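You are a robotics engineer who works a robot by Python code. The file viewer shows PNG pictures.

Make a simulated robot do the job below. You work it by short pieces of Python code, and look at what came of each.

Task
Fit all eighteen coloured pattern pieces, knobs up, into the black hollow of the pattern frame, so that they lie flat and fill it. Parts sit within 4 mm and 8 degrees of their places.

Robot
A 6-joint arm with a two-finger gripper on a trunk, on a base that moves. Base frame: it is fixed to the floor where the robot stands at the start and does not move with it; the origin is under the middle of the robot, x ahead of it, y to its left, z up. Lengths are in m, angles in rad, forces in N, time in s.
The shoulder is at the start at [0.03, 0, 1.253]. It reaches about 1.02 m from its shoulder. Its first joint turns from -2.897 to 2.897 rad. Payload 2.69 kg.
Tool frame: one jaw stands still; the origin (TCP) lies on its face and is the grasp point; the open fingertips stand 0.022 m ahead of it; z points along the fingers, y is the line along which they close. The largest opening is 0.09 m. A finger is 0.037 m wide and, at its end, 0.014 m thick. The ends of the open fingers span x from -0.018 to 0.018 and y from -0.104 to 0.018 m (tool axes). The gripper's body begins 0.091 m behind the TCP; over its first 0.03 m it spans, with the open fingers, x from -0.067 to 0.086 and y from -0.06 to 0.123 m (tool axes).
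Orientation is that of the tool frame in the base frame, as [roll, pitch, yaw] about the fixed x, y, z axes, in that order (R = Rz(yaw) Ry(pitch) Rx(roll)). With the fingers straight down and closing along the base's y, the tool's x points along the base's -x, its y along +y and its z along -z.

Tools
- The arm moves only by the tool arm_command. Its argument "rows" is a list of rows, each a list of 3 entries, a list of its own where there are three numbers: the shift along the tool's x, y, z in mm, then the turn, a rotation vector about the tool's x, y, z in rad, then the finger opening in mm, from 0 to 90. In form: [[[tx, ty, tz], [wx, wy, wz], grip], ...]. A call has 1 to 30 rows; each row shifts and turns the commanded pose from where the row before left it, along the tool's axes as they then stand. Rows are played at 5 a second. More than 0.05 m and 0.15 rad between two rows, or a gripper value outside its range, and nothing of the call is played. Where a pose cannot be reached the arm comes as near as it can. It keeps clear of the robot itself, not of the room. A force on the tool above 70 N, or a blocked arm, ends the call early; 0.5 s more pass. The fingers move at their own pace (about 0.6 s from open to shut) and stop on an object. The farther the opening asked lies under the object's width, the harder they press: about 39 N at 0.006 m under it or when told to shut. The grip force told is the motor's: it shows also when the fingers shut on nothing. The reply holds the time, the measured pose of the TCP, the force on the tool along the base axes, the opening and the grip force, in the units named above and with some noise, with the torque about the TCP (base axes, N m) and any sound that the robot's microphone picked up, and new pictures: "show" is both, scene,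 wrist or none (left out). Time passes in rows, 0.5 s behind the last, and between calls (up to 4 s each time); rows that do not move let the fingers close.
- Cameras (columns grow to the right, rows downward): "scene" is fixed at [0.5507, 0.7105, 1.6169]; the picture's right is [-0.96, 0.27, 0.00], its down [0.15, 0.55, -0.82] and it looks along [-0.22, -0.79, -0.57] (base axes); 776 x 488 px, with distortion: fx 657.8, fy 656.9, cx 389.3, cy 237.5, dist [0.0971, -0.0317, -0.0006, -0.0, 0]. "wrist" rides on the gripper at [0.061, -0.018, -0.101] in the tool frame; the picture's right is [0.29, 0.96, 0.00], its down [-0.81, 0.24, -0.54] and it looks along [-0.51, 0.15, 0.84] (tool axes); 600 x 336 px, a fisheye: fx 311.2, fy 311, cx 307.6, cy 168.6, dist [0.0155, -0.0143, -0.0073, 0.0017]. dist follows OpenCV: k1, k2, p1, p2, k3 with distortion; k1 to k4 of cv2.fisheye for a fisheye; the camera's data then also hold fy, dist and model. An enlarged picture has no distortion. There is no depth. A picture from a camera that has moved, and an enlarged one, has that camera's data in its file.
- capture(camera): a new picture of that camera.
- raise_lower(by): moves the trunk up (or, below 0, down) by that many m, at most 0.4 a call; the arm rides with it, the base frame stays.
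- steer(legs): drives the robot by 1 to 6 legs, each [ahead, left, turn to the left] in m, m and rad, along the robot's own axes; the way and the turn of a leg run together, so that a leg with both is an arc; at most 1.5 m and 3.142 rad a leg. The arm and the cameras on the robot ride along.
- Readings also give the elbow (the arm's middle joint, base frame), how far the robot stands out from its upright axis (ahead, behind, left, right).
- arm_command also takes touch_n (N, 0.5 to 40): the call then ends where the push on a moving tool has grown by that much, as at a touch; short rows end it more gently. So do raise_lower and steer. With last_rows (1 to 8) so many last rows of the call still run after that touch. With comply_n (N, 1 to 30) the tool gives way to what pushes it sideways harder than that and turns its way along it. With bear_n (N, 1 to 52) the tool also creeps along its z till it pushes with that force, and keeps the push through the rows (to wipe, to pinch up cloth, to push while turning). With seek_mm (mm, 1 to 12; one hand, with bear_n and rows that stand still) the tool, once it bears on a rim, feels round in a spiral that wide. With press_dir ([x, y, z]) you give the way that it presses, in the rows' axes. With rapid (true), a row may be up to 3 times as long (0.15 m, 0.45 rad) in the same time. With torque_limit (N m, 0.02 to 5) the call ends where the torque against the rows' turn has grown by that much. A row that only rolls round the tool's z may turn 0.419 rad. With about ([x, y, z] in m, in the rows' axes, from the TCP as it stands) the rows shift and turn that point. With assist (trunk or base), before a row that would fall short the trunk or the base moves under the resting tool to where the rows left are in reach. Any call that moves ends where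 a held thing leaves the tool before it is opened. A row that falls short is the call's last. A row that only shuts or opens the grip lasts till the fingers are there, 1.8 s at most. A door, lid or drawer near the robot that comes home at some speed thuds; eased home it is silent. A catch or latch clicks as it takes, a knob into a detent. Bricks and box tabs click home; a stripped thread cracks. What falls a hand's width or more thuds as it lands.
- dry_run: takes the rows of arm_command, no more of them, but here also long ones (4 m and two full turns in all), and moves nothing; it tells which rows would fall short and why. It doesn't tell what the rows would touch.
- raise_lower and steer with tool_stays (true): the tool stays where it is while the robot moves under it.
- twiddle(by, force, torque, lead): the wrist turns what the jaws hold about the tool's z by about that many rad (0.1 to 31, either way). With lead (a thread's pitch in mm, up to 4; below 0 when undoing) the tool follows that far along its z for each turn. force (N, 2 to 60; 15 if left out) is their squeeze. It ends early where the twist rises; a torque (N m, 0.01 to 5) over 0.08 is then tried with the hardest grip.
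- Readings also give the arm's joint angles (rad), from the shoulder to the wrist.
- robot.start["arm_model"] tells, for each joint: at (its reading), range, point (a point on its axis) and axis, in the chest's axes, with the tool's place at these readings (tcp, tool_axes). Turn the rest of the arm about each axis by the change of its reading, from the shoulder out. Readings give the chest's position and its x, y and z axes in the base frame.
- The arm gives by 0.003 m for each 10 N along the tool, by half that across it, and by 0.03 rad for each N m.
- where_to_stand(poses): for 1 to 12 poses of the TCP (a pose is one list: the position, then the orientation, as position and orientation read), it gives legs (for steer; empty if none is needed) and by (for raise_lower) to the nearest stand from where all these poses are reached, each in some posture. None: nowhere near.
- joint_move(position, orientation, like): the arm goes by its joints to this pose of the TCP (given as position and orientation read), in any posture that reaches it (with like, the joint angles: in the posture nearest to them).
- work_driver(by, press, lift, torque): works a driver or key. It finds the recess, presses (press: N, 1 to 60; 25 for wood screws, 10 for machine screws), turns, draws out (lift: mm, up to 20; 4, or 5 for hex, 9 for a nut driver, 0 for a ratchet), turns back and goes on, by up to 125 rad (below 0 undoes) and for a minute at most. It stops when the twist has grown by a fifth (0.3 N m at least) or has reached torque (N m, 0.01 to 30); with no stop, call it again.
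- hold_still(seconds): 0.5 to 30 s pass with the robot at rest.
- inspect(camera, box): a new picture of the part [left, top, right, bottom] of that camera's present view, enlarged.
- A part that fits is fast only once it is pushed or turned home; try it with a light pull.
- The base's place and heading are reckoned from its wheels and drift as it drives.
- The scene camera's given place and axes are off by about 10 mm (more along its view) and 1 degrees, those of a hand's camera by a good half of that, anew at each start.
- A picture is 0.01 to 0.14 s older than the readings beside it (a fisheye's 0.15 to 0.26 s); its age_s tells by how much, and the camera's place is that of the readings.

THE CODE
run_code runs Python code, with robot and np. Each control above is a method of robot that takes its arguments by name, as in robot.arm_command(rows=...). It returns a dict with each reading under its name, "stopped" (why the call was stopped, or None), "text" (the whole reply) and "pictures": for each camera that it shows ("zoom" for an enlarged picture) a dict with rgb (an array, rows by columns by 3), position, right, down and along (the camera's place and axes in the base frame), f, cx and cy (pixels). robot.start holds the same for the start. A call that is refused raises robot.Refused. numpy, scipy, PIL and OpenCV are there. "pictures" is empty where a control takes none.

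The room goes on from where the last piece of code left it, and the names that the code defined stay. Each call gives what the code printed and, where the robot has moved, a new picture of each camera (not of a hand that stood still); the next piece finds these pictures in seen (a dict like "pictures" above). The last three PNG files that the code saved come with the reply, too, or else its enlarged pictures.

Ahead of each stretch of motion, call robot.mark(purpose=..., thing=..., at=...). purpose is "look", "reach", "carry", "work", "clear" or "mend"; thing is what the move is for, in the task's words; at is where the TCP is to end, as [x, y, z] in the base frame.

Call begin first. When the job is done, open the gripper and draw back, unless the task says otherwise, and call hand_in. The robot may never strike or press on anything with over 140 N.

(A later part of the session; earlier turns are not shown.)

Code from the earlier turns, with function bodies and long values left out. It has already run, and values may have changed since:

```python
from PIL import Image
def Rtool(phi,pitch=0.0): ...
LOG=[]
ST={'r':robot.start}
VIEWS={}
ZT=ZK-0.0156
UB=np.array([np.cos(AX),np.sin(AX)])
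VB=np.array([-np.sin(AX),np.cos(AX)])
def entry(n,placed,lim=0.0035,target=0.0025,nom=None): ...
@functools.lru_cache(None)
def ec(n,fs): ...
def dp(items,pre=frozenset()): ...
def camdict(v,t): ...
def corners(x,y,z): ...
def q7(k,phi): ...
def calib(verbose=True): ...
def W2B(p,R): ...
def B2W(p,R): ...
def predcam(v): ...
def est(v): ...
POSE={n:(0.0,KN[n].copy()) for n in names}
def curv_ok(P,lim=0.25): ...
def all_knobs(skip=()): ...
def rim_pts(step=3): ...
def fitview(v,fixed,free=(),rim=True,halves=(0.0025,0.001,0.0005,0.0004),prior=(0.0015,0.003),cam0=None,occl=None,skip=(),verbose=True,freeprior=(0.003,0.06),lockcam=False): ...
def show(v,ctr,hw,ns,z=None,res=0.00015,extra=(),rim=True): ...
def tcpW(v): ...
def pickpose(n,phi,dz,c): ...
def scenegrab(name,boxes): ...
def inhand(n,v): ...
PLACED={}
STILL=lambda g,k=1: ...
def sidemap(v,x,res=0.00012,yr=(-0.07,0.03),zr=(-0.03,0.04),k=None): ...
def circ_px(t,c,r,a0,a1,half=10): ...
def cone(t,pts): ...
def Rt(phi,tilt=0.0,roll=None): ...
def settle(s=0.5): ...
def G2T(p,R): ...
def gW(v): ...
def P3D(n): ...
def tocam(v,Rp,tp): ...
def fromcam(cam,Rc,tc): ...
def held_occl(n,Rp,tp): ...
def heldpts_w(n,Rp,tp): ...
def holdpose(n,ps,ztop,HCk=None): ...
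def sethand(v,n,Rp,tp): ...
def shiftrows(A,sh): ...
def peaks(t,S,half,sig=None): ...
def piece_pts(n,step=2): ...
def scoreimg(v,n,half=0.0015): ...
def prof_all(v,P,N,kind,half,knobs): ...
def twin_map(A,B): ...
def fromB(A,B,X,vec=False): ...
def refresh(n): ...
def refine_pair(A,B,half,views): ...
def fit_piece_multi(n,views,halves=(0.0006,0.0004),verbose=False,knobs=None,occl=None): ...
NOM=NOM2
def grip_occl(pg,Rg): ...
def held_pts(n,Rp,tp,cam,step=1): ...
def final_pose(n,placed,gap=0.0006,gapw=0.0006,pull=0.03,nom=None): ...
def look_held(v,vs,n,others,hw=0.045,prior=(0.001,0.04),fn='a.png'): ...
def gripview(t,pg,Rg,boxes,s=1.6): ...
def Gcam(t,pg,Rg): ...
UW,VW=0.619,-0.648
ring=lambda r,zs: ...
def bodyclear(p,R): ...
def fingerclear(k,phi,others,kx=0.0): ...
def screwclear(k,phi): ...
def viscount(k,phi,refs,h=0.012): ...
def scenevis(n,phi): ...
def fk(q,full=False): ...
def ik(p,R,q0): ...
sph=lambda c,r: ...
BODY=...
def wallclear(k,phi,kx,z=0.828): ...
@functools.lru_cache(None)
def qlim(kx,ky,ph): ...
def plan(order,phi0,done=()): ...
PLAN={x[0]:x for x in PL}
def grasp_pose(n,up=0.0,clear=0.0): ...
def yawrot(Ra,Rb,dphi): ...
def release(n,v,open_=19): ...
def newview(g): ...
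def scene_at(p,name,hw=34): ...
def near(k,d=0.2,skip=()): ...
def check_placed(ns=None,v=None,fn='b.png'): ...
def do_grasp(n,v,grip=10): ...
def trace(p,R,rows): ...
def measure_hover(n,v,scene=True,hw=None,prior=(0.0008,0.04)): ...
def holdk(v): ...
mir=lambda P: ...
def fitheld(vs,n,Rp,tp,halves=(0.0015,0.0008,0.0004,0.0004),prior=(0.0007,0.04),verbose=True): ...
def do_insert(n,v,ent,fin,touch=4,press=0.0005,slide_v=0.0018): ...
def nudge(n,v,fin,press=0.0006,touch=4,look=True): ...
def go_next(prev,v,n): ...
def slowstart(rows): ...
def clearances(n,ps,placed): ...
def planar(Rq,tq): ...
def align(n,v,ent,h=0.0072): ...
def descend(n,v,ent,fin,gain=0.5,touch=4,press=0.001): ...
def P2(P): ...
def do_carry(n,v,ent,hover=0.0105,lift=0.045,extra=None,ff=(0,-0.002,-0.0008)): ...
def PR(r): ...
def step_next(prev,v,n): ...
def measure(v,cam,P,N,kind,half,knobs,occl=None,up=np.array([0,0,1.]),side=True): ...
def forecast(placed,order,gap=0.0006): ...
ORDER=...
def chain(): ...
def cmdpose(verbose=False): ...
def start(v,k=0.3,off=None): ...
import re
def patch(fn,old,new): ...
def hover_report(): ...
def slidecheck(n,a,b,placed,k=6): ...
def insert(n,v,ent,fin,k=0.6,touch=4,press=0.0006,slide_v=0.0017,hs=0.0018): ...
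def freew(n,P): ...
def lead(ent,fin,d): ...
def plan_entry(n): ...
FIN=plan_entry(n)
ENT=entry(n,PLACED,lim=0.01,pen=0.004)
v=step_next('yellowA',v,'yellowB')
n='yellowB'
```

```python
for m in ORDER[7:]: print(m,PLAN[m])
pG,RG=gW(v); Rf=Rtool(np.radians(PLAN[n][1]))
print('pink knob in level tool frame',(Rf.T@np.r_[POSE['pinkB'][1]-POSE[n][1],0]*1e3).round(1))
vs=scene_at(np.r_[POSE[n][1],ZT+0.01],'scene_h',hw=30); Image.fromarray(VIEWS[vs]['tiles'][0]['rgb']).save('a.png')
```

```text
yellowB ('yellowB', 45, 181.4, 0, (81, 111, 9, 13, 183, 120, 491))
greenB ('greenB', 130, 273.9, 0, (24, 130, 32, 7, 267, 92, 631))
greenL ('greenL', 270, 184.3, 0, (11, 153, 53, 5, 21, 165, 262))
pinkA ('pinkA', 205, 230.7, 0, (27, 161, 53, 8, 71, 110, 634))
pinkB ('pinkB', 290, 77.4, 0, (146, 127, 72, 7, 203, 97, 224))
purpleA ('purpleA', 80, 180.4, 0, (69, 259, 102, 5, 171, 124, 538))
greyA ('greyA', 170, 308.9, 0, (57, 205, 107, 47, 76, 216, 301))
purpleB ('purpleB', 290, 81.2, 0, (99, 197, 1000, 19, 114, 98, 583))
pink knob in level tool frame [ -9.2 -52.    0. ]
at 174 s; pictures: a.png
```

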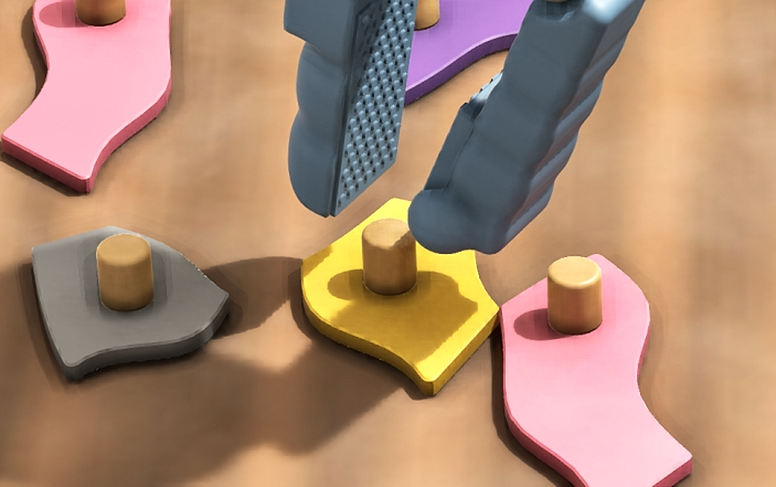

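```python
v=do_grasp(n,v); FIN=plan_entry(n)
```

```text
t 176.4 p [0.3353, -0.4347, 0.827] rpy [2.965, 0.001, 0.788] F [-0.5, 0.2, 1.2] gap 0.0132 gf 18.9 stopped: None
t 176.9 p [0.3352, -0.4349, 0.827] rpy [2.965, 0.001, 0.788] F [-0.3, 1.3, 1.3] gap 0.0128 gf 18.6 stopped: None
v58 cam-pred [-1.27  0.07  0.75] [ 0.9 -0.3  0.3] sd [0.22 0.14 0.06 0.9  1.46 0.44]
   pinkA:17 0.04/0.05 greyA:92 0.01/0.03 pinkB:106 0.02/0.02
held yellowB moved [-0.24 -0.12 -0.09] [-0.02 -0.15 -0.05] sd [0.08 0.1  0.12] [0.21 0.22 0.11] cam [-0.12  0.02  0.01] piece:88 -0.01/0.01 foot:9 0.10/0.10 top:14 -0.03/0.04 pieceS:34 -0.02/0.06
   foot [-1.02 -4.59 25.87] normal in level frame [-0.09 -0.12] z 0.8013 tool err [ 0.24  0.83 -0.29]
final (array([ 1.11987215, -0.38372134, -0.19596467]), np.float64(0.29165315978436446), np.float64(1.9198018891781634))
0.0035 0.96 [-3.53 -0.24 -1.13] [0.96 0.84 0.72 0.56 0.42 0.28]
0.006 1.37 [-6.04 -0.11 -1.73] [1.37 1.15 0.94 0.7  0.48 0.28]
0.01 2.06 [-10.03   0.13  -2.68] [2.06 1.71 1.35 0.95 0.58 0.28]
at 177 s; pictures: scene, wrist, a.png
```

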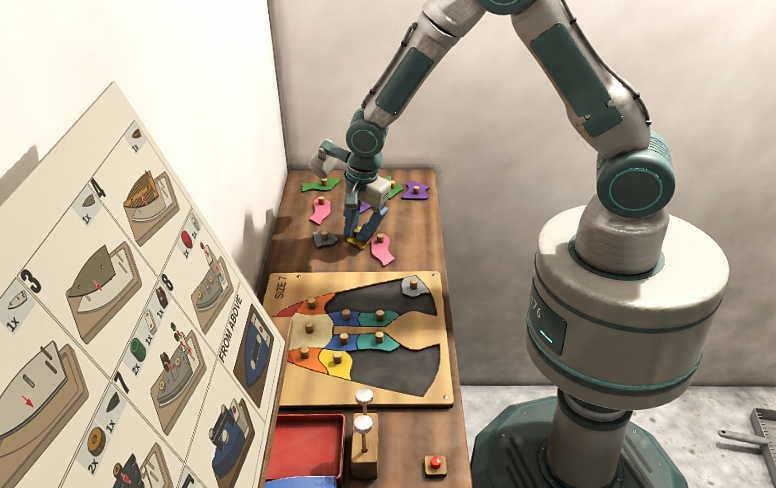

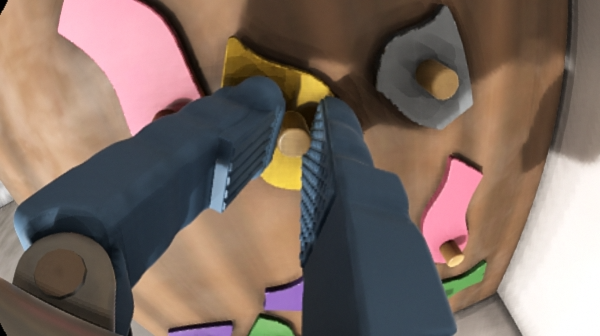

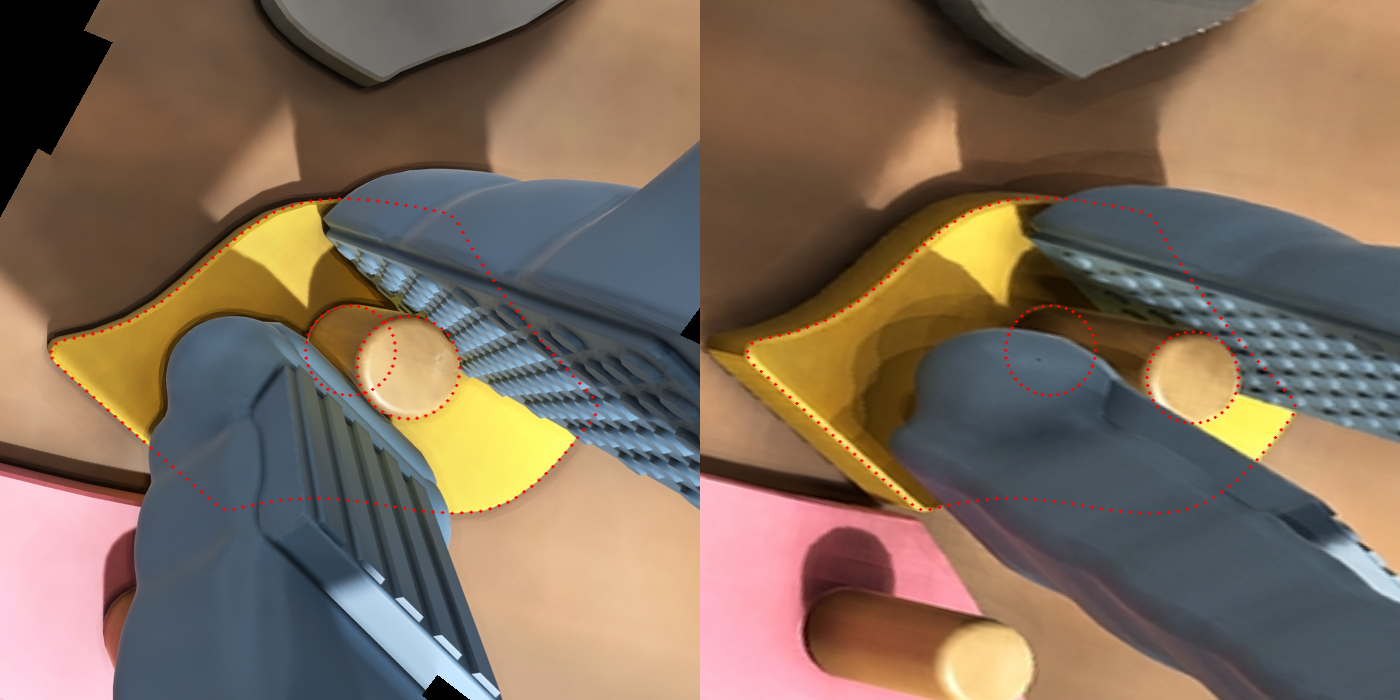

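```python
patch('do_carry','ff=(0,0,0))','ff=(0,0,0),away=(0,0))'); patch('do_carry','a=np.r_[p0[:2],p0[2]+lift]','a=np.r_[p0[:2]+away,p0[2]+lift]')
ENT=entry(n,PLACED,lim=0.01,pen=0.004)
v=do_carry(n,v,ENT[0],hover=0.0098,away=(0.007,0)); Rq,tq=measure_hover(n,v); hover_report()
```

```text
rows 21 wall clearance on the way 52 mm q5,q6,q7 range [-0.11  0.45 -0.33] [0.28 0.75 1.94]
t 181.5 p [0.3938, -0.2141, 0.8434] rpy [2.961, -0.001, 3.084] F [-0.7, -0.5, 0.2] gap 0.0128 gf 19.1 stopped: None
t 182.0 p [0.3935, -0.2141, 0.8438] rpy [2.968, -0.004, 3.081] F [0.1, 0.5, 0.0] gap 0.0128 gf 18.7 stopped: None
v59 cam-pred [-0.32 -0.35  0.33] [ 5.  -2.1  1.2] sd [0.14 0.11 0.11 0.7  0.74 0.53]
   blueA:26 0.02/0.04 tealA:39 0.05/0.06 cream:11 -0.21/0.21 yellowA:14 0.09/0.12 tealB:87 -0.01/0.03 orangeA:2 0.05/0.10 red:18 -0.07/0.08 orangeB:15 -0.01/0.08 blueB:21 0.03/0.04 rim:89 0.04/0.08
held yellowB moved [ 0.05  0.04 -0.14] [-0.03  0.05 -0.03] sd [0.07 0.08 0.12] [0.25 0.14 0.1 ] cam [ 0.08 -0.02  0.01] piece:95 0.00/0.01 foot:9 0.10/0.10 top:13 -0.01/0.04 pieceS:40 0.03/0.07
   normal [ 0.06 -0.25] knob [ 0.3957 -0.2194  0.8178] yaw 131.14
   tool err [0.59 0.81 0.82] [ 5.   0.4 -2.4]
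off entry [0.57 1.01] -0.18 deg {'rim': 3.01, 'blueA': 1.15} height 10.5
actual-commanded [0.87 1.11 0.53]
at 182 s; pictures: scene, wrist, a.png
```

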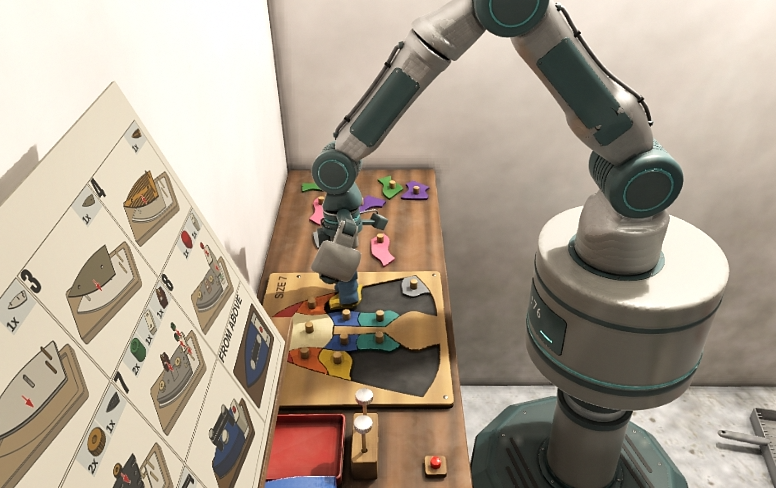

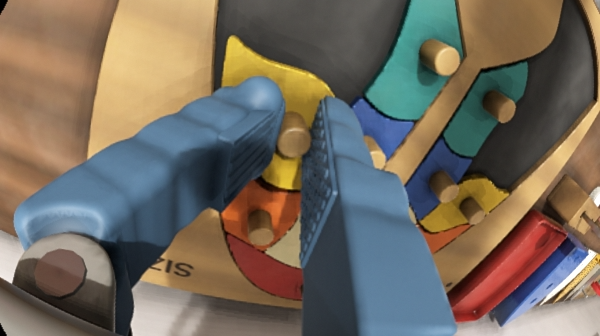

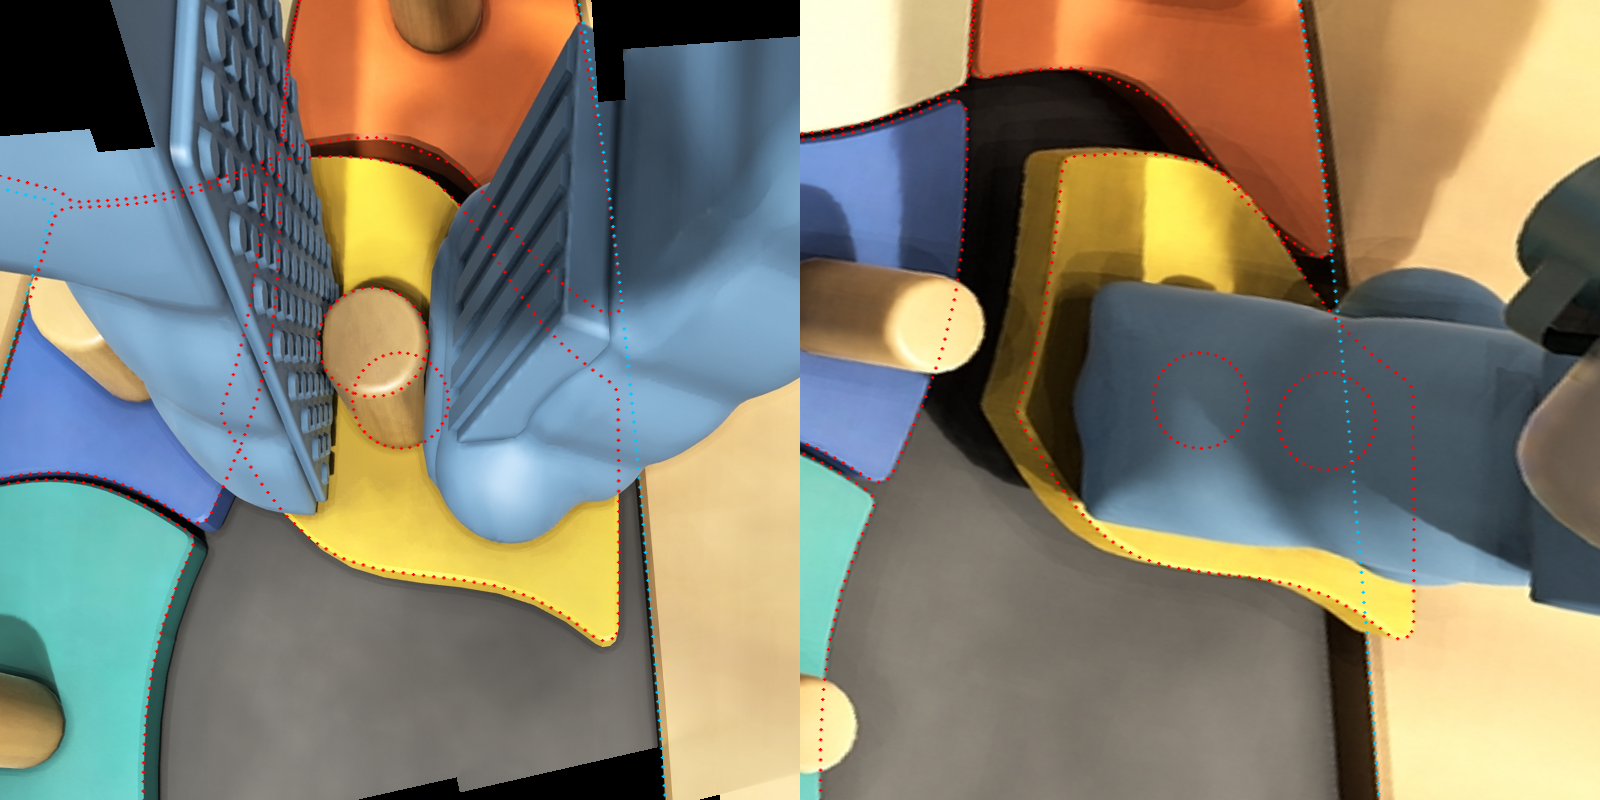

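```python
v=insert(n,v,ENT[0],lead(ENT[0],FIN[0],0.0003),k=0.45,slide_v=0.002)
```

```text
t 185.3 p [0.4055, -0.2131, 0.8341] rpy [2.972, 0.001, -3.118] F [1.3, -0.6, 0.7] gap 0.0128 gf 18.9 stopped: stopped in row 12: the force on the tool changed by as much as was asked; the commanded pose now lies on the row's line, as far along as the tool got
t 185.8 p [0.4054, -0.2132, 0.8341] rpy [2.972, 0.001, -3.118] F [-0.3, 0.1, 0.7] gap 0.0128 gf 18.7 stopped: None
v60 cam-pred [-0.25 -0.38 -0.12] [-0.8  0.7 -0.8] sd [0.16 0.11 0.12 0.81 0.8  0.68]
   blueA:17 0.04/0.08 tealA:32 0.07/0.07 cream:10 -0.21/0.21 yellowA:12 0.10/0.12 tealB:82 -0.00/0.02 orangeA:2 0.12/0.12 red:10 -0.11/0.11 orangeB:11 -0.03/0.13 blueB:18 0.05/0.05 rim:71 0.06/0.10
held yellowB moved [ 0.03  0.04 -0.05] [0.02 0.17 0.01] sd [0.08 0.08 0.13] [0.29 0.15 0.1 ] cam [ 0.07 -0.01  0.  ] piece:96 0.00/0.01 foot:8 0.12/0.12 top:13 0.00/0.04 pieceS:24 0.03/0.07
   normal [0.07 0.24] knob [ 0.4067 -0.2201  0.8073] yaw 135.84
   tool err [0.14 0.92 0.64] [-4.5 -1.6  0.3]
   FINAL off aim [0.16 0.85] 0.01 deg top above seated level -0.12..0.20 mm {'rim': 1.1, 'blueA': -0.64, 'orangeB': 0.1} off nominal [1.58 0.45]
actual-commanded [0.38 1.37 0.96]
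at 186 s; pictures: scene, wrist, a.png
```

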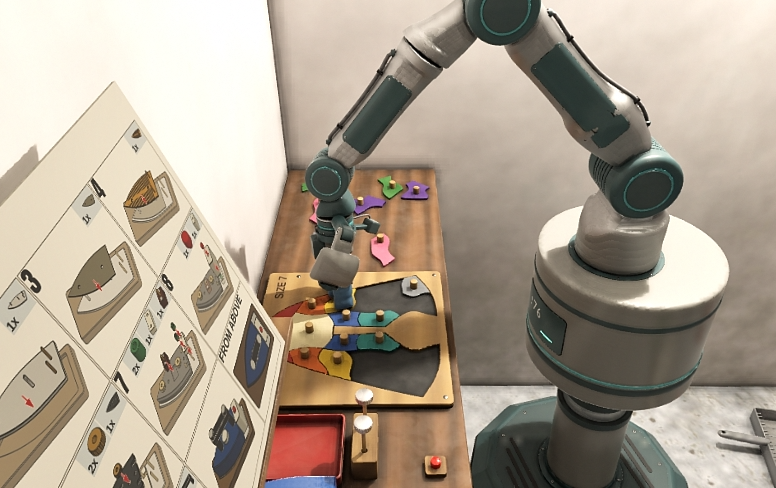

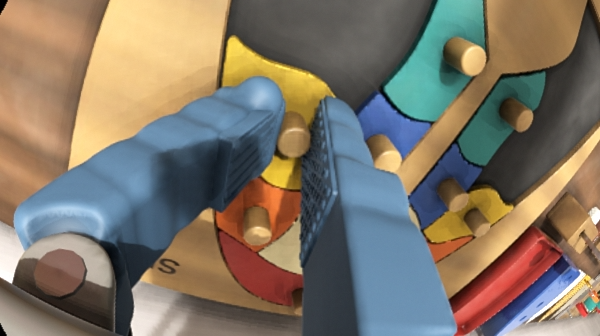

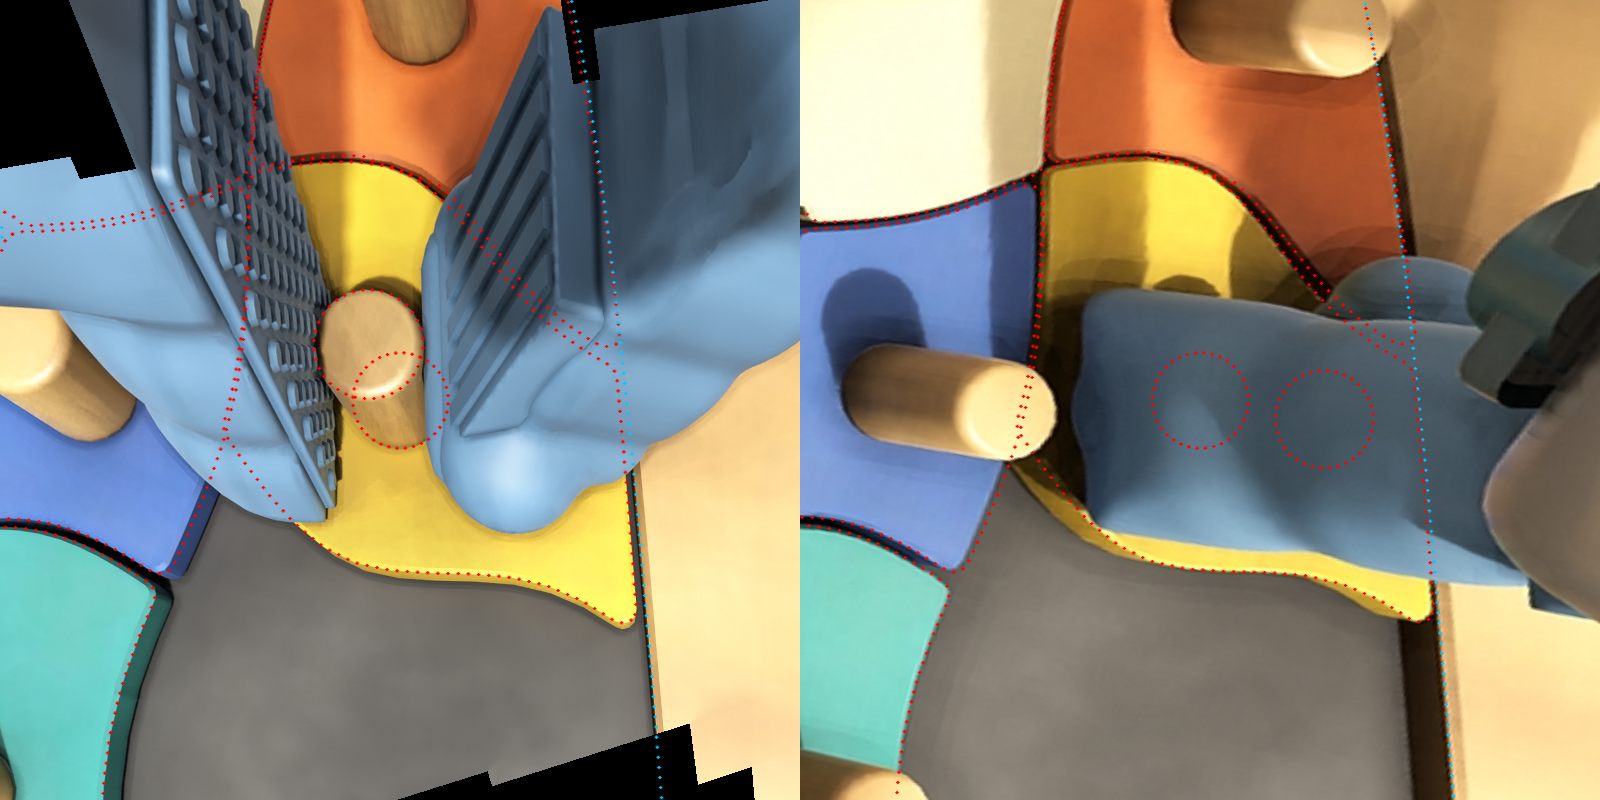

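```python
def fixstop():
    rows,kw,r=LOG[-1]
    if not r['stopped']: return
    k=int(re.search(r'row (\d+)',r['stopped']).group(1)); full=list(rows)
    LOG[-1]=(full[:k-1],kw,r); p,R=cmdpose(); d=R@np.array(full[k-1][0])*1e-3
    s=float(np.clip((np.array(r['position'])-p)@d/(d@d),0,1)); t,w,g=full[k-1]
    LOG[-1]=(full[:k-1]+[[(np.array(t)*s).tolist(),(np.array(w)*s).tolist(),g]],kw,r); print('rows',len(full),'stop in',k,'fraction %.2f'%s,(d*1e3).round(2))
fixstop()
pc,Rc=B2W(*cmdpose()); print('actual-commanded',((tcpW(v)[0]-pc)*1e3).round(2))
v=step_next('yellowB',v,'greenB'); n='greenB'
```

```text
rows 12 stop in 12 fraction 0.54 [ 0.3  -0.02 -1.52]
actual-commanded [0.52 1.36 0.27]
t 186.7 p [0.404, -0.2133, 0.8348] rpy [2.972, 0.001, -3.118] F [-0.5, -0.5, 0.2] gap 0.0188 gf 0.1 stopped: None
rows 15 detour 0 wall clearance 25 q5,q6,q7 [ 0.24  0.73 -0.39] [ 0.26  0.8  -0.31]
t 190.1 p [0.2067, -0.6066, 0.8524] rpy [2.965, -0.004, 2.271] F [0.6, -0.3, 0.2] gap 0.0188 gf 0.0 stopped: None
t 190.6 p [0.2067, -0.6066, 0.8525] rpy [2.965, -0.002, 2.271] F [0.0, 0.2, -0.8] gap 0.0188 gf 0.0 stopped: None
v61 cam-pred [-0.88 -0.12  1.34] [-0.2 -0.2 -1.5] sd [0.15 0.31 0.16 1.89 1.02 0.7 ]
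   greenL:0 0.08/0.08 greenB:42 0.04/0.04 purpleA:127 0.02/0.03 pinkA:7 -0.00/0.05 purpleB:41 0.04/0.04
he [ 0.0574 -0.0187 -0.1023] [-5.1 -0.3 10. ] Y [-2.3  2.1  1.6 -0.4  0.5 -4.8 -2.3] rms [0.44 0.52 0.42 1.49 1.12 0.93]
reach err [-0.02  1.35 -0.68] [5.1 0.4 1.8]
yellowB moved [-1.15 -0.52] 0.09 deg w 116 mad 0.04
      off nominal [ 0.43 -0.07] -0.25 deg
blueA moved [0.2  0.66] 0.59 deg w 27 mad 0.04
      off nominal [ 1.39 -0.06] 0.65 deg
orangeB moved [ 0.36 -0.04] -0.70 deg w 22 mad 0.06
      off nominal [1.77 0.18] 0.34 deg
release shift in tool x,y [ 1.16 -0.48] {'rim': 0.7, 'blueA': 0.84, 'orangeB': 1.36}
at 191 s; pictures: scene, wrist, a.png
```

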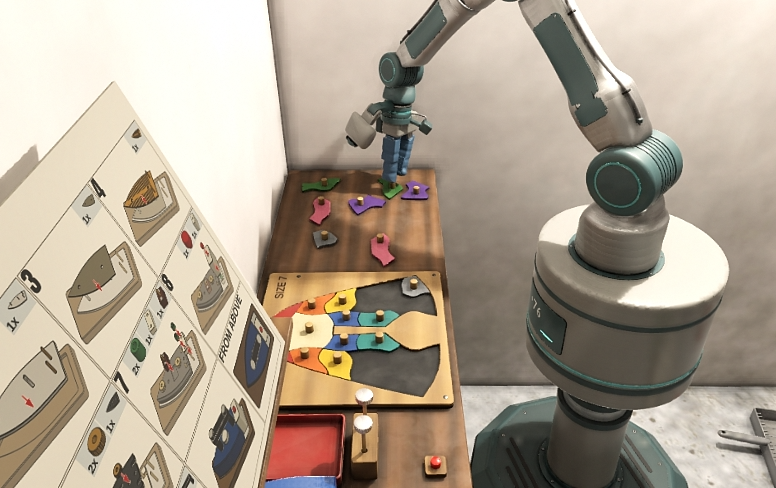

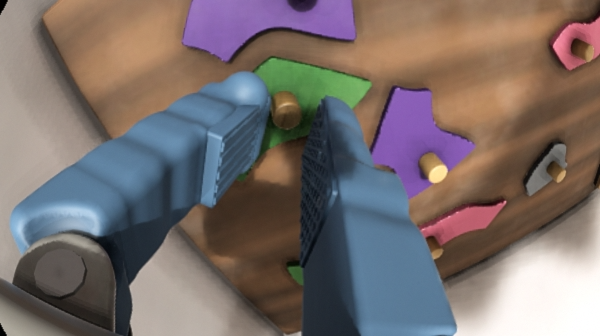

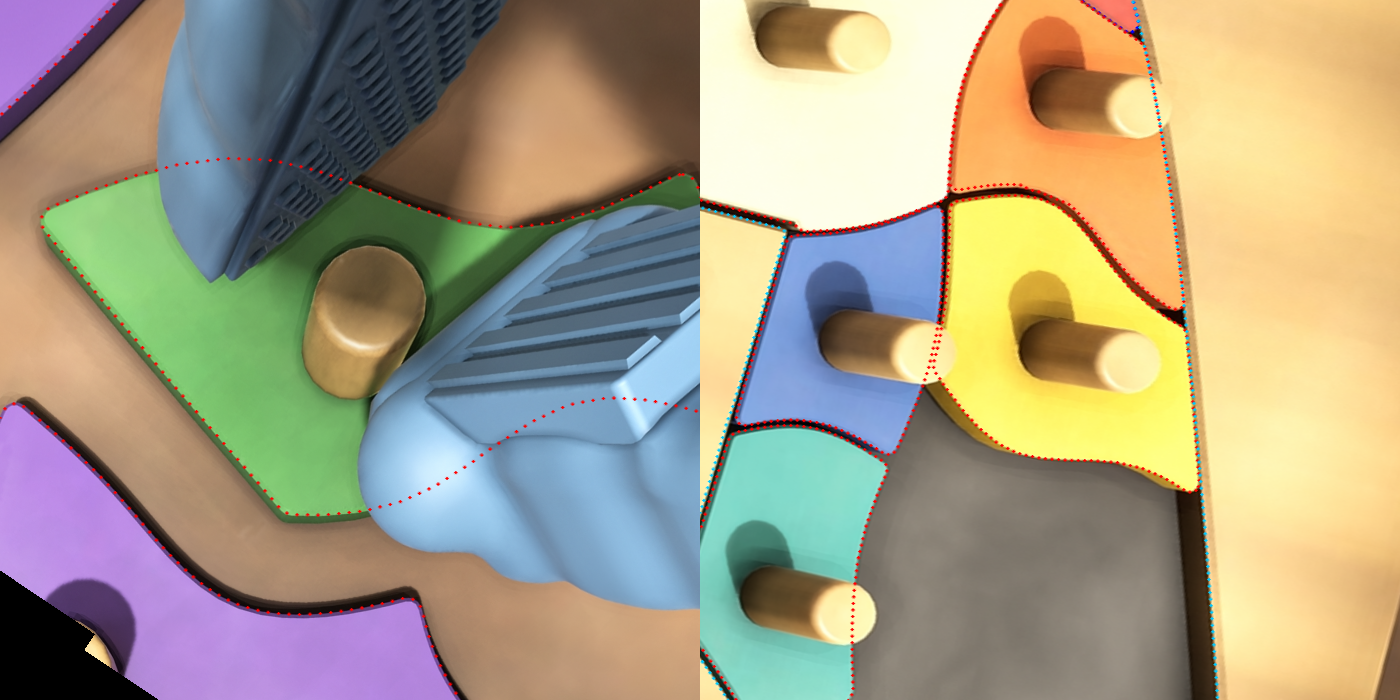

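```python
v=do_grasp(n,v); FIN=plan_entry(n)
```

```text
t 192.3 p [0.2096, -0.6067, 0.8283] rpy [2.965, 0.005, 2.271] F [-0.3, -0.2, 0.9] gap 0.0129 gf 22.3 stopped: None
t 192.8 p [0.2096, -0.6066, 0.8283] rpy [2.965, 0.005, 2.271] F [-0.5, -0.1, 1.1] gap 0.0129 gf 22.0 stopped: None
v62 cam-pred [ 0.34  1.22 -0.07] [-0.1 -0.7 -1.1] sd [0.12 0.32 0.13 2.31 0.96 0.77]
   purpleA:145 0.01/0.04 pinkA:4 -0.02/0.05 purpleB:33 0.07/0.07
held greenB moved [-0.01  0.16 -0.25] [-0.02 -0.02  0.24] sd [0.06 0.08 0.09] [0.1  0.2  0.07] cam [-0.05 -0.02 -0.1 ] piece:112 0.00/0.03 foot:15 -0.03/0.03 top:11 0.12/0.12 pieceS:45 0.03/0.05
   foot [ 0.86 -4.4  25.86] normal in level frame [0.03 0.  ] z 0.8012 tool err [ 1.43  0.28 -0.54]
final (array([ 0.64982126, -0.04566833, -0.00560003]), np.float64(0.4752530032887864), np.float64(1.6439100155605388))
0.0035 1.44 [-3.51  0.55 -0.32] [1.44 1.36 1.26 1.11 0.92 0.48]
0.006 1.8 [-6.    0.75 -0.36] [1.8  1.68 1.52 1.27 1.   0.48]
0.01 2.3 [-9.35  1.   -0.45] [2.3  2.09 1.8  1.47 1.1  0.48]
at 193 s; pictures: scene, wrist, a.png
```

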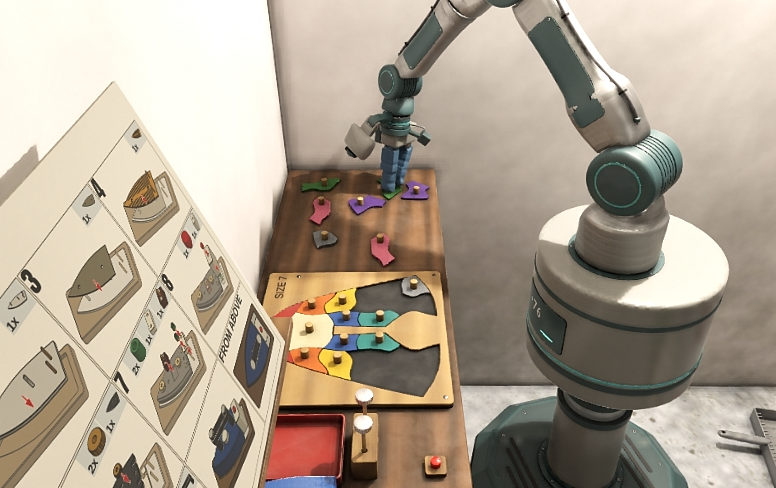

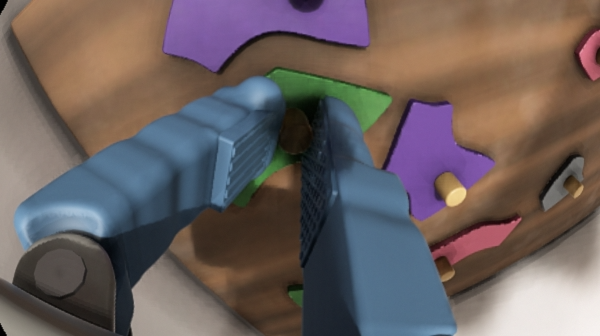

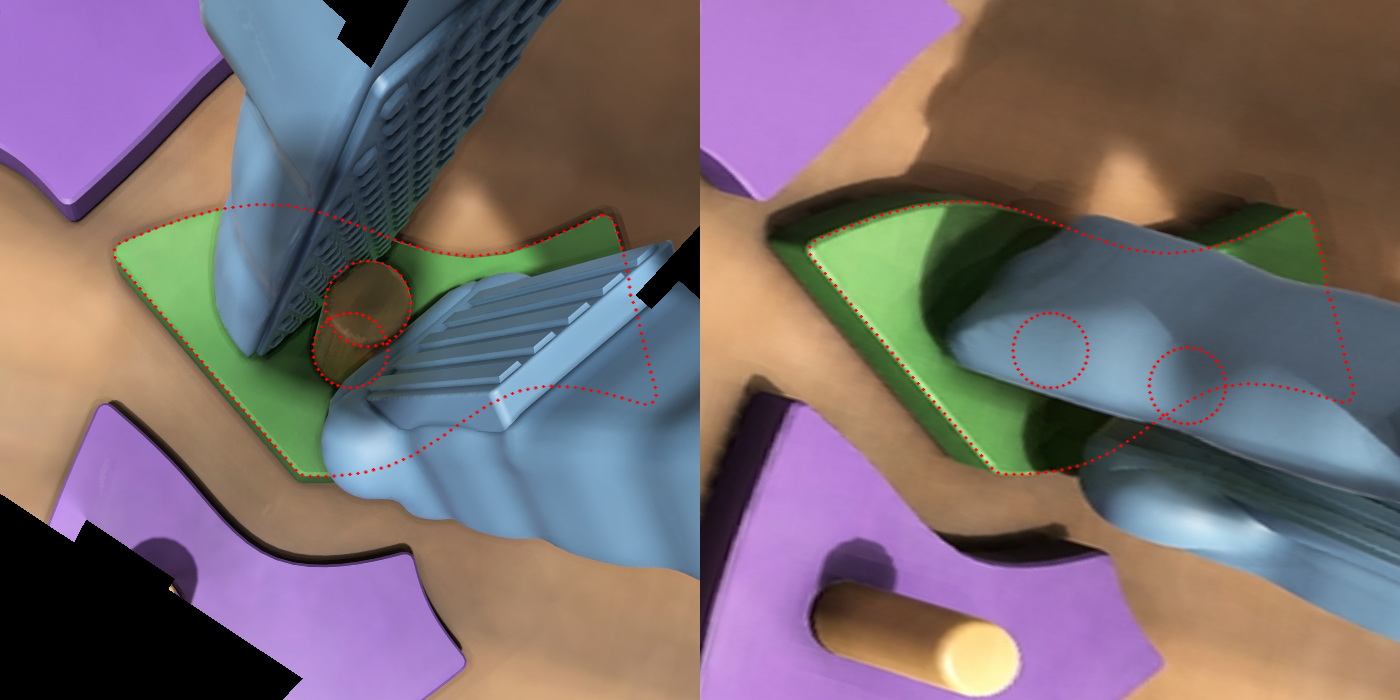

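```python
ENT=entry(n,PLACED,lim=0.008,pen=0.004)
v=do_carry(n,v,ENT[0],hover=0.0098,ff=(0,-0.0004,0)); Rq,tq=measure_hover(n,v); hover_report()
```

```text
rows 22 wall clearance on the way 28 mm q5,q6,q7 range [-0.04  0.76 -1.73] [ 0.25  0.88 -0.31]
t 197.7 p [0.3414, -0.2306, 0.843] rpy [2.962, 0.011, -1.512] F [0.3, -0.3, 0.1] gap 0.0129 gf 22.2 stopped: None
t 198.2 p [0.3415, -0.2306, 0.8433] rpy [2.962, 0.011, -1.512] F [-0.1, 0.5, 0.1] gap 0.0129 gf 21.8 stopped: None
v63 cam-pred [-0.04  0.29  0.26] [ 0.1  0.7 -0.5] sd [0.13 0.12 0.09 0.92 0.64 0.27]
   tealA:1 0.06/0.06 cream:24 -0.18/0.18 tealB:15 0.01/0.02 yellowB:77 -0.02/0.04 pinkB:22 0.01/0.02 red:37 0.03/0.06 orangeB:62 0.01/0.11 greyB:37 -0.03/0.03 rim:158 0.00/0.05
held greenB moved [-0.25  0.02 -0.14] [-0.23  0.68 -0.01] sd [0.06 0.06 0.09] [0.14 0.13 0.06] cam [ 0.02  0.04 -0.03] piece:114 0.02/0.03 foot:17 -0.03/0.03 top:13 0.07/0.07 pieceS:60 0.06/0.09
   normal [ 0.86 -0.1 ] knob [ 0.3481 -0.2322  0.8171] yaw 143.49
   tool err [0.51 1.41 0.11] [5.7 3.2 2.3]
off entry [0.09 1.57] 0.12 deg {'rim': 3.91, 'blueA': 1.87, 'tealB': 0.59} height 9.8
actual-commanded [ 0.8   2.1  -0.18]
at 198 s; pictures: scene, wrist, a.png
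```

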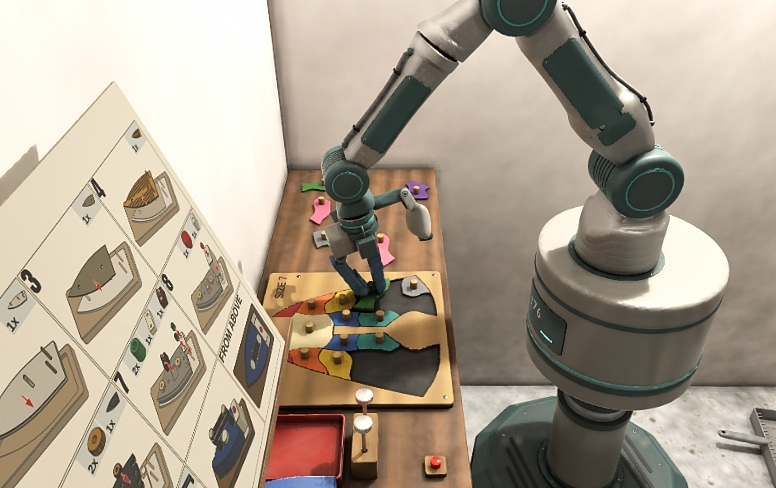

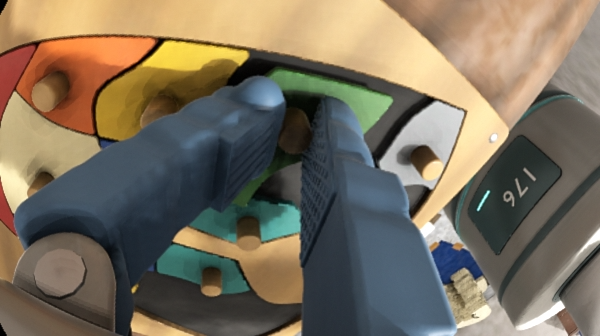

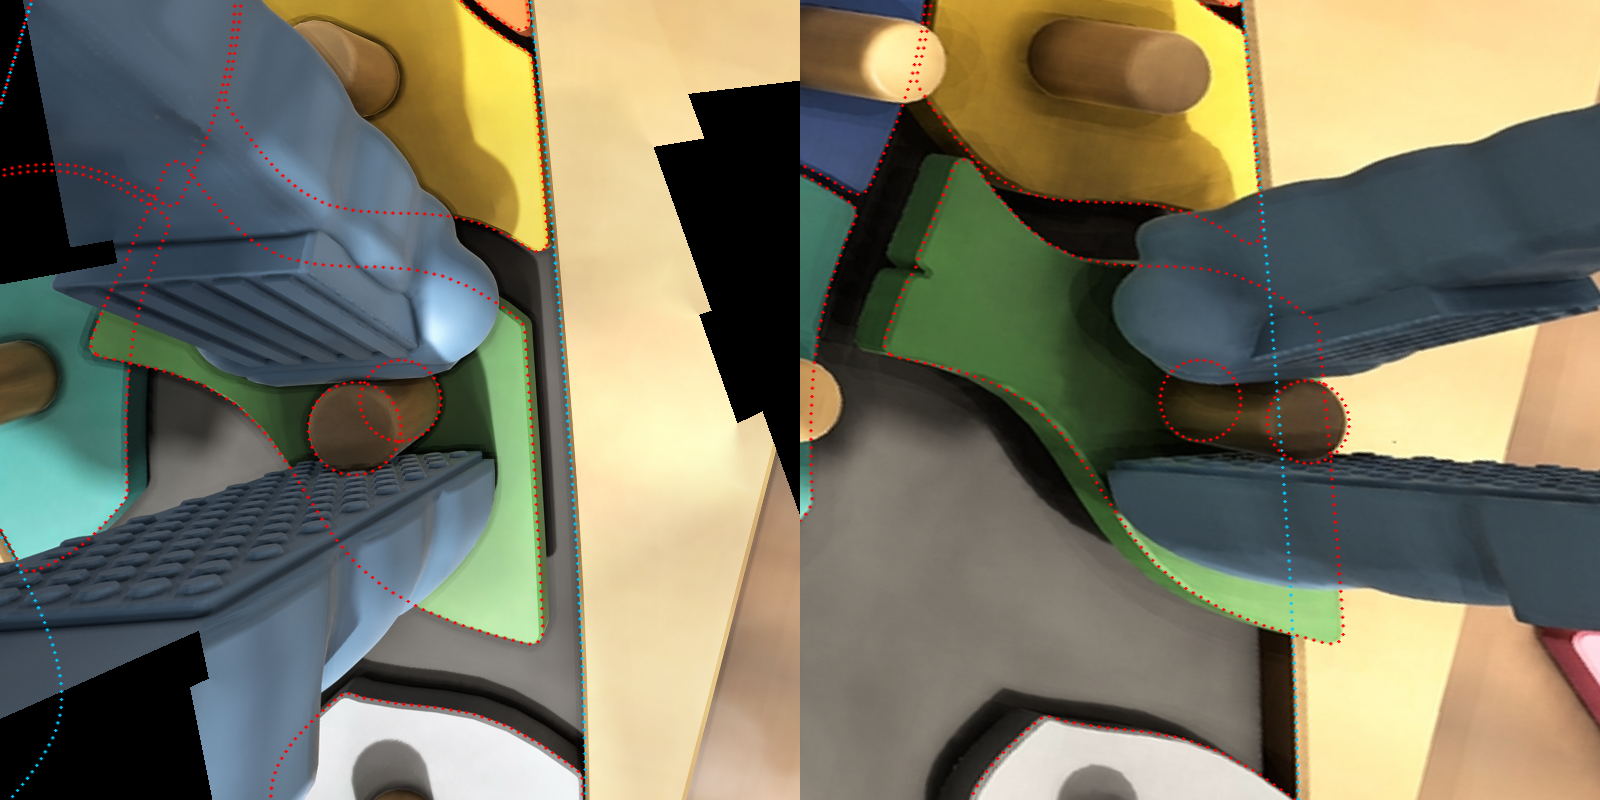

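```python
patch('insert',"    if r['stopped']: CHN['stop']=len(LOG)-1\n","    fixstop()\n")
v=insert(n,v,ENT[0],lead(ENT[0],FIN[0],0.0004),k=0.62,slide_v=0.002,press=0.0004)
```

```text
t 201.0 p [0.3505, -0.233, 0.8338] rpy [2.976, 0.006, -1.504] F [0.4, -0.4, 1.0] gap 0.0129 gf 22.3 stopped: stopped in row 10: the force on the tool changed by as much as was asked; the commanded pose now lies on the row's line, as far along as the tool got
t 201.5 p [0.3504, -0.233, 0.8338] rpy [2.976, 0.006, -1.504] F [0.4, -0.6, 0.8] gap 0.0129 gf 22.1 stopped: None
rows 10 stop in 10 fraction 1.00 [ 0.67 -0.09 -1.36]
v64 cam-pred [0.4  0.21 0.22] [0.5 1.1 0.1] sd [0.15 0.12 0.08 0.91 0.71 0.31]
   cream:19 -0.20/0.20 tealB:14 0.01/0.03 yellowB:53 0.00/0.02 pinkB:24 -0.01/0.02 red:32 0.04/0.06 orangeB:62 0.01/0.10 greyB:29 0.00/0.03 rim:106 0.01/0.04
held greenB moved [-0.05  0.04 -0.11] [0.08 0.16 0.03] sd [0.06 0.06 0.09] [0.14 0.14 0.06] cam [-0.03  0.03 -0.03] piece:112 0.02/0.03 foot:16 -0.03/0.03 top:13 0.12/0.12 pieceS:58 0.04/0.06
   normal [ 0.17 -0.  ] knob [ 0.3566 -0.2349  0.8075] yaw 144.02
   tool err [-0.3  -0.19  0.65] [-1.4  0.1  1.3]
   FINAL off aim [-0.33 -0.2 ] 0.11 deg top above seated level 0.04..0.29 mm {'rim': 0.46, 'blueA': 1.07, 'tealB': 1.06, 'yellowB': 0.28} off nominal [ 0.72 -0.29]
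actual-commanded [0.09 1.14 0.58]
at 202 s; pictures: scene, wrist, a.png
```

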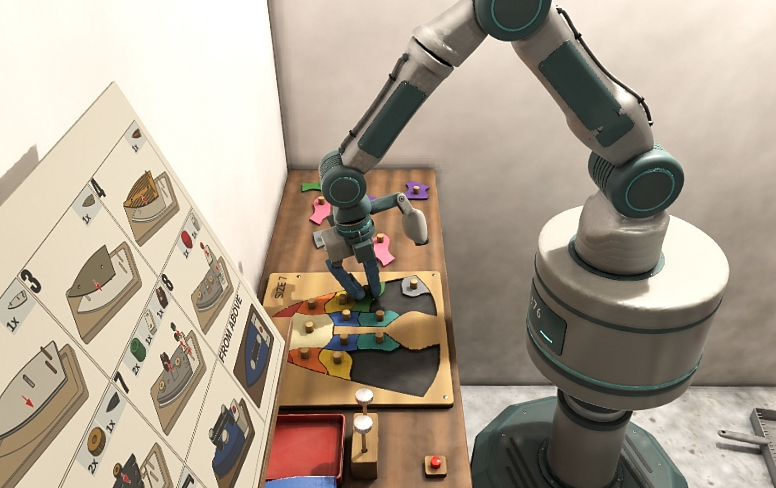

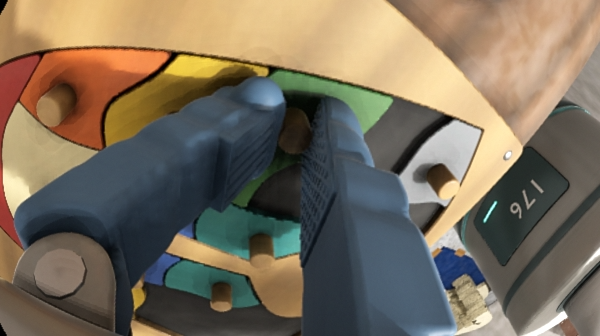

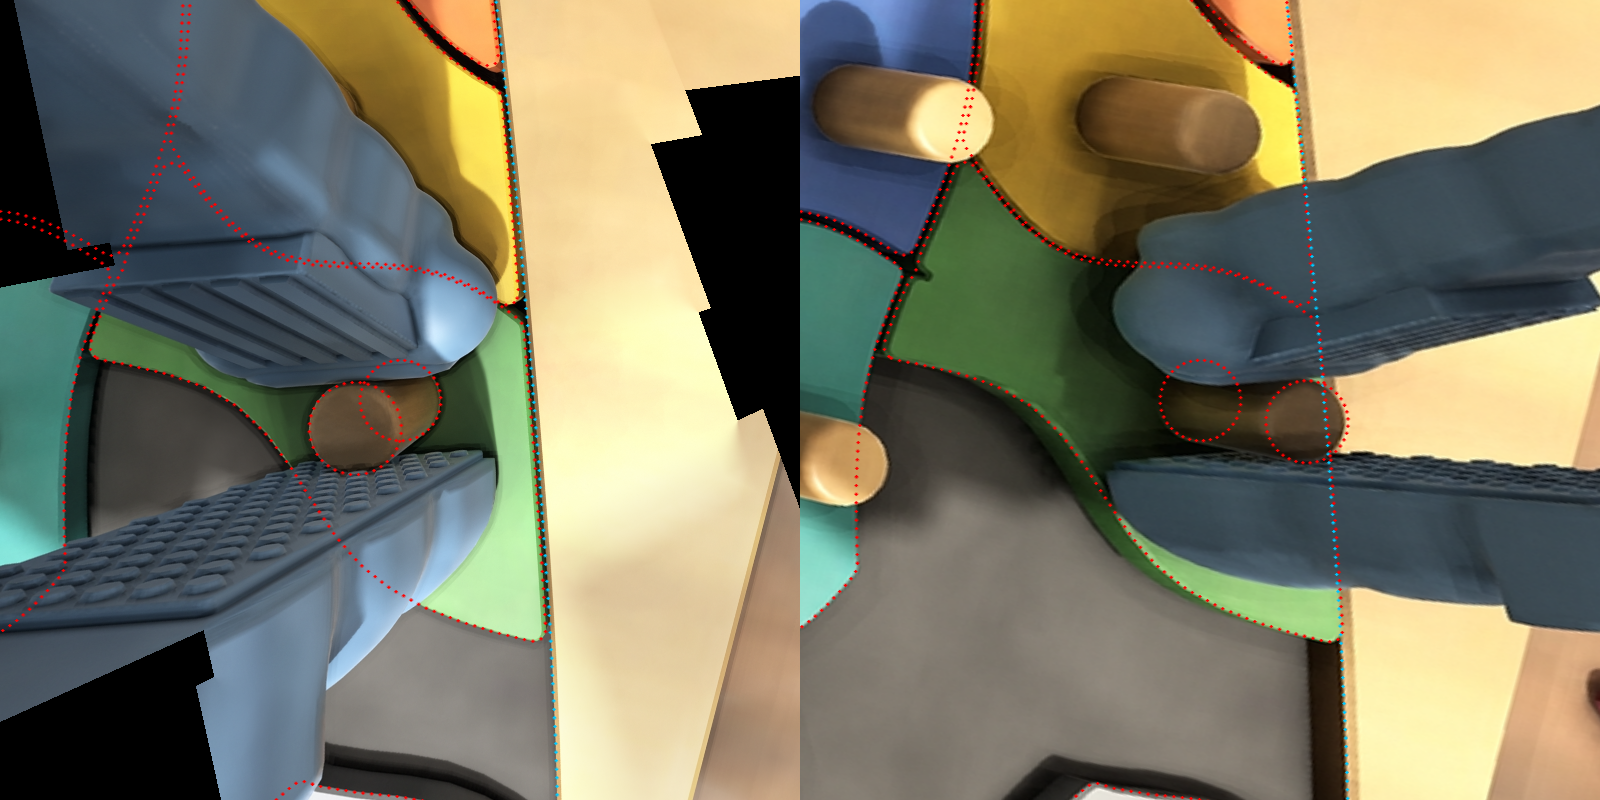

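```python
for d in (-0.0005,0,0.0005,0.001):
    pl=dict(PLACED); pl[n]=(POSE[n][0],POSE[n][1]+[d,0]); print('shift',d)
    forecast(pl,['pinkB','purpleA'])
```

```text
shift -0.0005
pinkB    entry clr 0.85 shift [ 0.1  0.1 -0. ] | final [ 0.26 -0.15 -0.12] gaps 0.71..1.74
purpleA  entry clr 0.85 shift [ 0.1 -0.2  0. ] | final [ 0.13 -0.15  0.07] gaps 0.83..1.81
shift 0
pinkB    entry clr 0.90 shift [ 0.5  0.  -0.2] | final [ 0.59 -0.23 -0.21] gaps 0.67..2.02
purpleA  entry clr 0.82 shift [ 0.1 -0.2 -0. ] | final [ 0.19 -0.2   0.04] gaps 0.76..1.78
shift 0.0005
pinkB    entry clr 0.94 shift [ 0.8 -0.  -0.3] | final [ 0.91 -0.31 -0.3 ] gaps 0.64..2.30
purpleA  entry clr 0.81 shift [ 0.1 -0.2  0. ] | final [ 0.26 -0.25  0.02] gaps 0.70..1.75
shift 0.001
pinkB    entry clr 0.96 shift [ 1.2 -0.1 -0.5] | final [ 1.24 -0.39 -0.39] gaps 0.60..2.59
purpleA  entry clr 0.82 shift [ 0.1 -0.2  0. ] | final [ 0.32 -0.3  -0.  ] gaps 0.64..1.81
at 202 s; pictures: none, as the robot has not moved
```

```python
print('clearance at grasp %.0f, at hover %.0f'%(bodyclear(*grasp_pose('greenL'))*1e3,bodyclear(*grasp_pose('greenL',0.026,0.002))*1e3), grasp_pose('greenL')[0], UB, VB)
B=BODY@grasp_pose('greenL')[1].T+grasp_pose('greenL')[0]; print('back wall %.0f side wall %.0f'%((UW-(B[:,:2]@UB).max())*1e3,((B[:,:2]@VB).min()-VW)*1e3), B[(B[:,:2]@UB).argmax()], B[(B[:,:2]@VB).argmin()])
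q,e=ik(*W2B(*grasp_pose('greenL')),np.array(ST['r']['joint angles'])); print(q.round(2),e); pts=fk(q,True)[2]; print(pts.round(3)); print(((UW-pts[:,:2]@UB)*1e3).round(0),((pts[:,:2]@VB-VW)*1e3).round(0))
```

```text
clearance at grasp 12, at hover 13 [ 0.35589315 -0.66884078  0.82666346] [ 0.96865544 -0.24840819] [0.24840819 0.96865544]
back wall 18 side wall 12 [ 0.44559772 -0.68162026  1.06372938] [ 0.3715328  -0.75197298  0.91313564]
[ 0.78  1.04  0.    1.04 -0.13  1.2  -2.29] 4.728254580530982e-07
[[-0.118 -0.166  0.86 ]
 [-0.118 -0.165  1.034]
 [-0.044 -0.238  1.096]
 [ 0.145 -0.423  1.207]
 [ 0.234 -0.51   1.185]
 [ 0.393 -0.667  1.063]
 [ 0.381 -0.666  0.994]]
[692. 693. 602. 373. 266.  72.  84.] [458. 459. 406. 274. 212. 100.  97.]
at 202 s; pictures: none, as the robot has not moved
```

```python
m='greenL'; pk=[POSE[x][1] for x in list(PLACED)+['greenB']]; d0=PLAN[m][2]-PLAN[m][1]
for ph in (255,260,265,270,275,280,285):
    for kx in (0,0.005,0.008):
        a=np.radians(ph); b=np.radians(ph+d0); k=NOM[m][1]
        print(ph,kx,'wall %.0f'%(wallclear(POSE[m][1],a,kx)*1e3),'knobs %.1f %.1f'%(fingerclear(k,b,pk,kx)*1e3,fingerclear(k+[-0.008,0.003],b,pk,kx)*1e3),'screws %.0f %.0f'%(screwclear(k,b)*1e3,screwclear(k+[-0.008,0.003],b)*1e3),end=' | ')
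    print()
```

```text
255 0 wall 6 knobs 13.6 22.1 screws 21 21 | 255 0.005 wall 11 knobs 8.6 17.1 screws 21 21 | 255 0.008 wall 14 knobs 5.6 14.1 screws 21 21 | 
260 0 wall 8 knobs 11.0 19.2 screws 21 21 | 260 0.005 wall 13 knobs 6.0 14.2 screws 21 21 | 260 0.008 wall 14 knobs 3.0 11.2 screws 21 21 | 
265 0 wall 9 knobs 8.0 16.2 screws 21 21 | 265 0.005 wall 14 knobs 3.0 11.2 screws 21 21 | 265 0.008 wall 16 knobs -0.0 8.3 screws 21 21 | 
270 0 wall 11 knobs 5.1 13.5 screws 21 21 | 270 0.005 wall 16 knobs 0.3 8.9 screws 21 21 | 270 0.008 wall 17 knobs -2.3 6.2 screws 21 21 | 
275 0 wall 14 knobs 3.0 11.5 screws 21 21 | 275 0.005 wall 18 knobs -0.5 7.5 screws 21 21 | 275 0.008 wall 19 knobs -1.4 5.5 screws 21 21 | 
280 0 wall 17 knobs 2.3 10.3 screws 21 21 | 280 0.005 wall 19 knobs 1.1 7.5 screws 21 21 | 280 0.008 wall 20 knobs 1.1 6.5 screws 21 21 | 
285 0 wall 12 knobs 3.3 10.3 screws 21 21 | 285 0.005 wall 15 knobs 3.3 8.9 screws 21 21 | 285 0.008 wall 16 knobs 3.3 8.7 screws 21 21 |
at 202 s; pictures: none, as the robot has not moved
```

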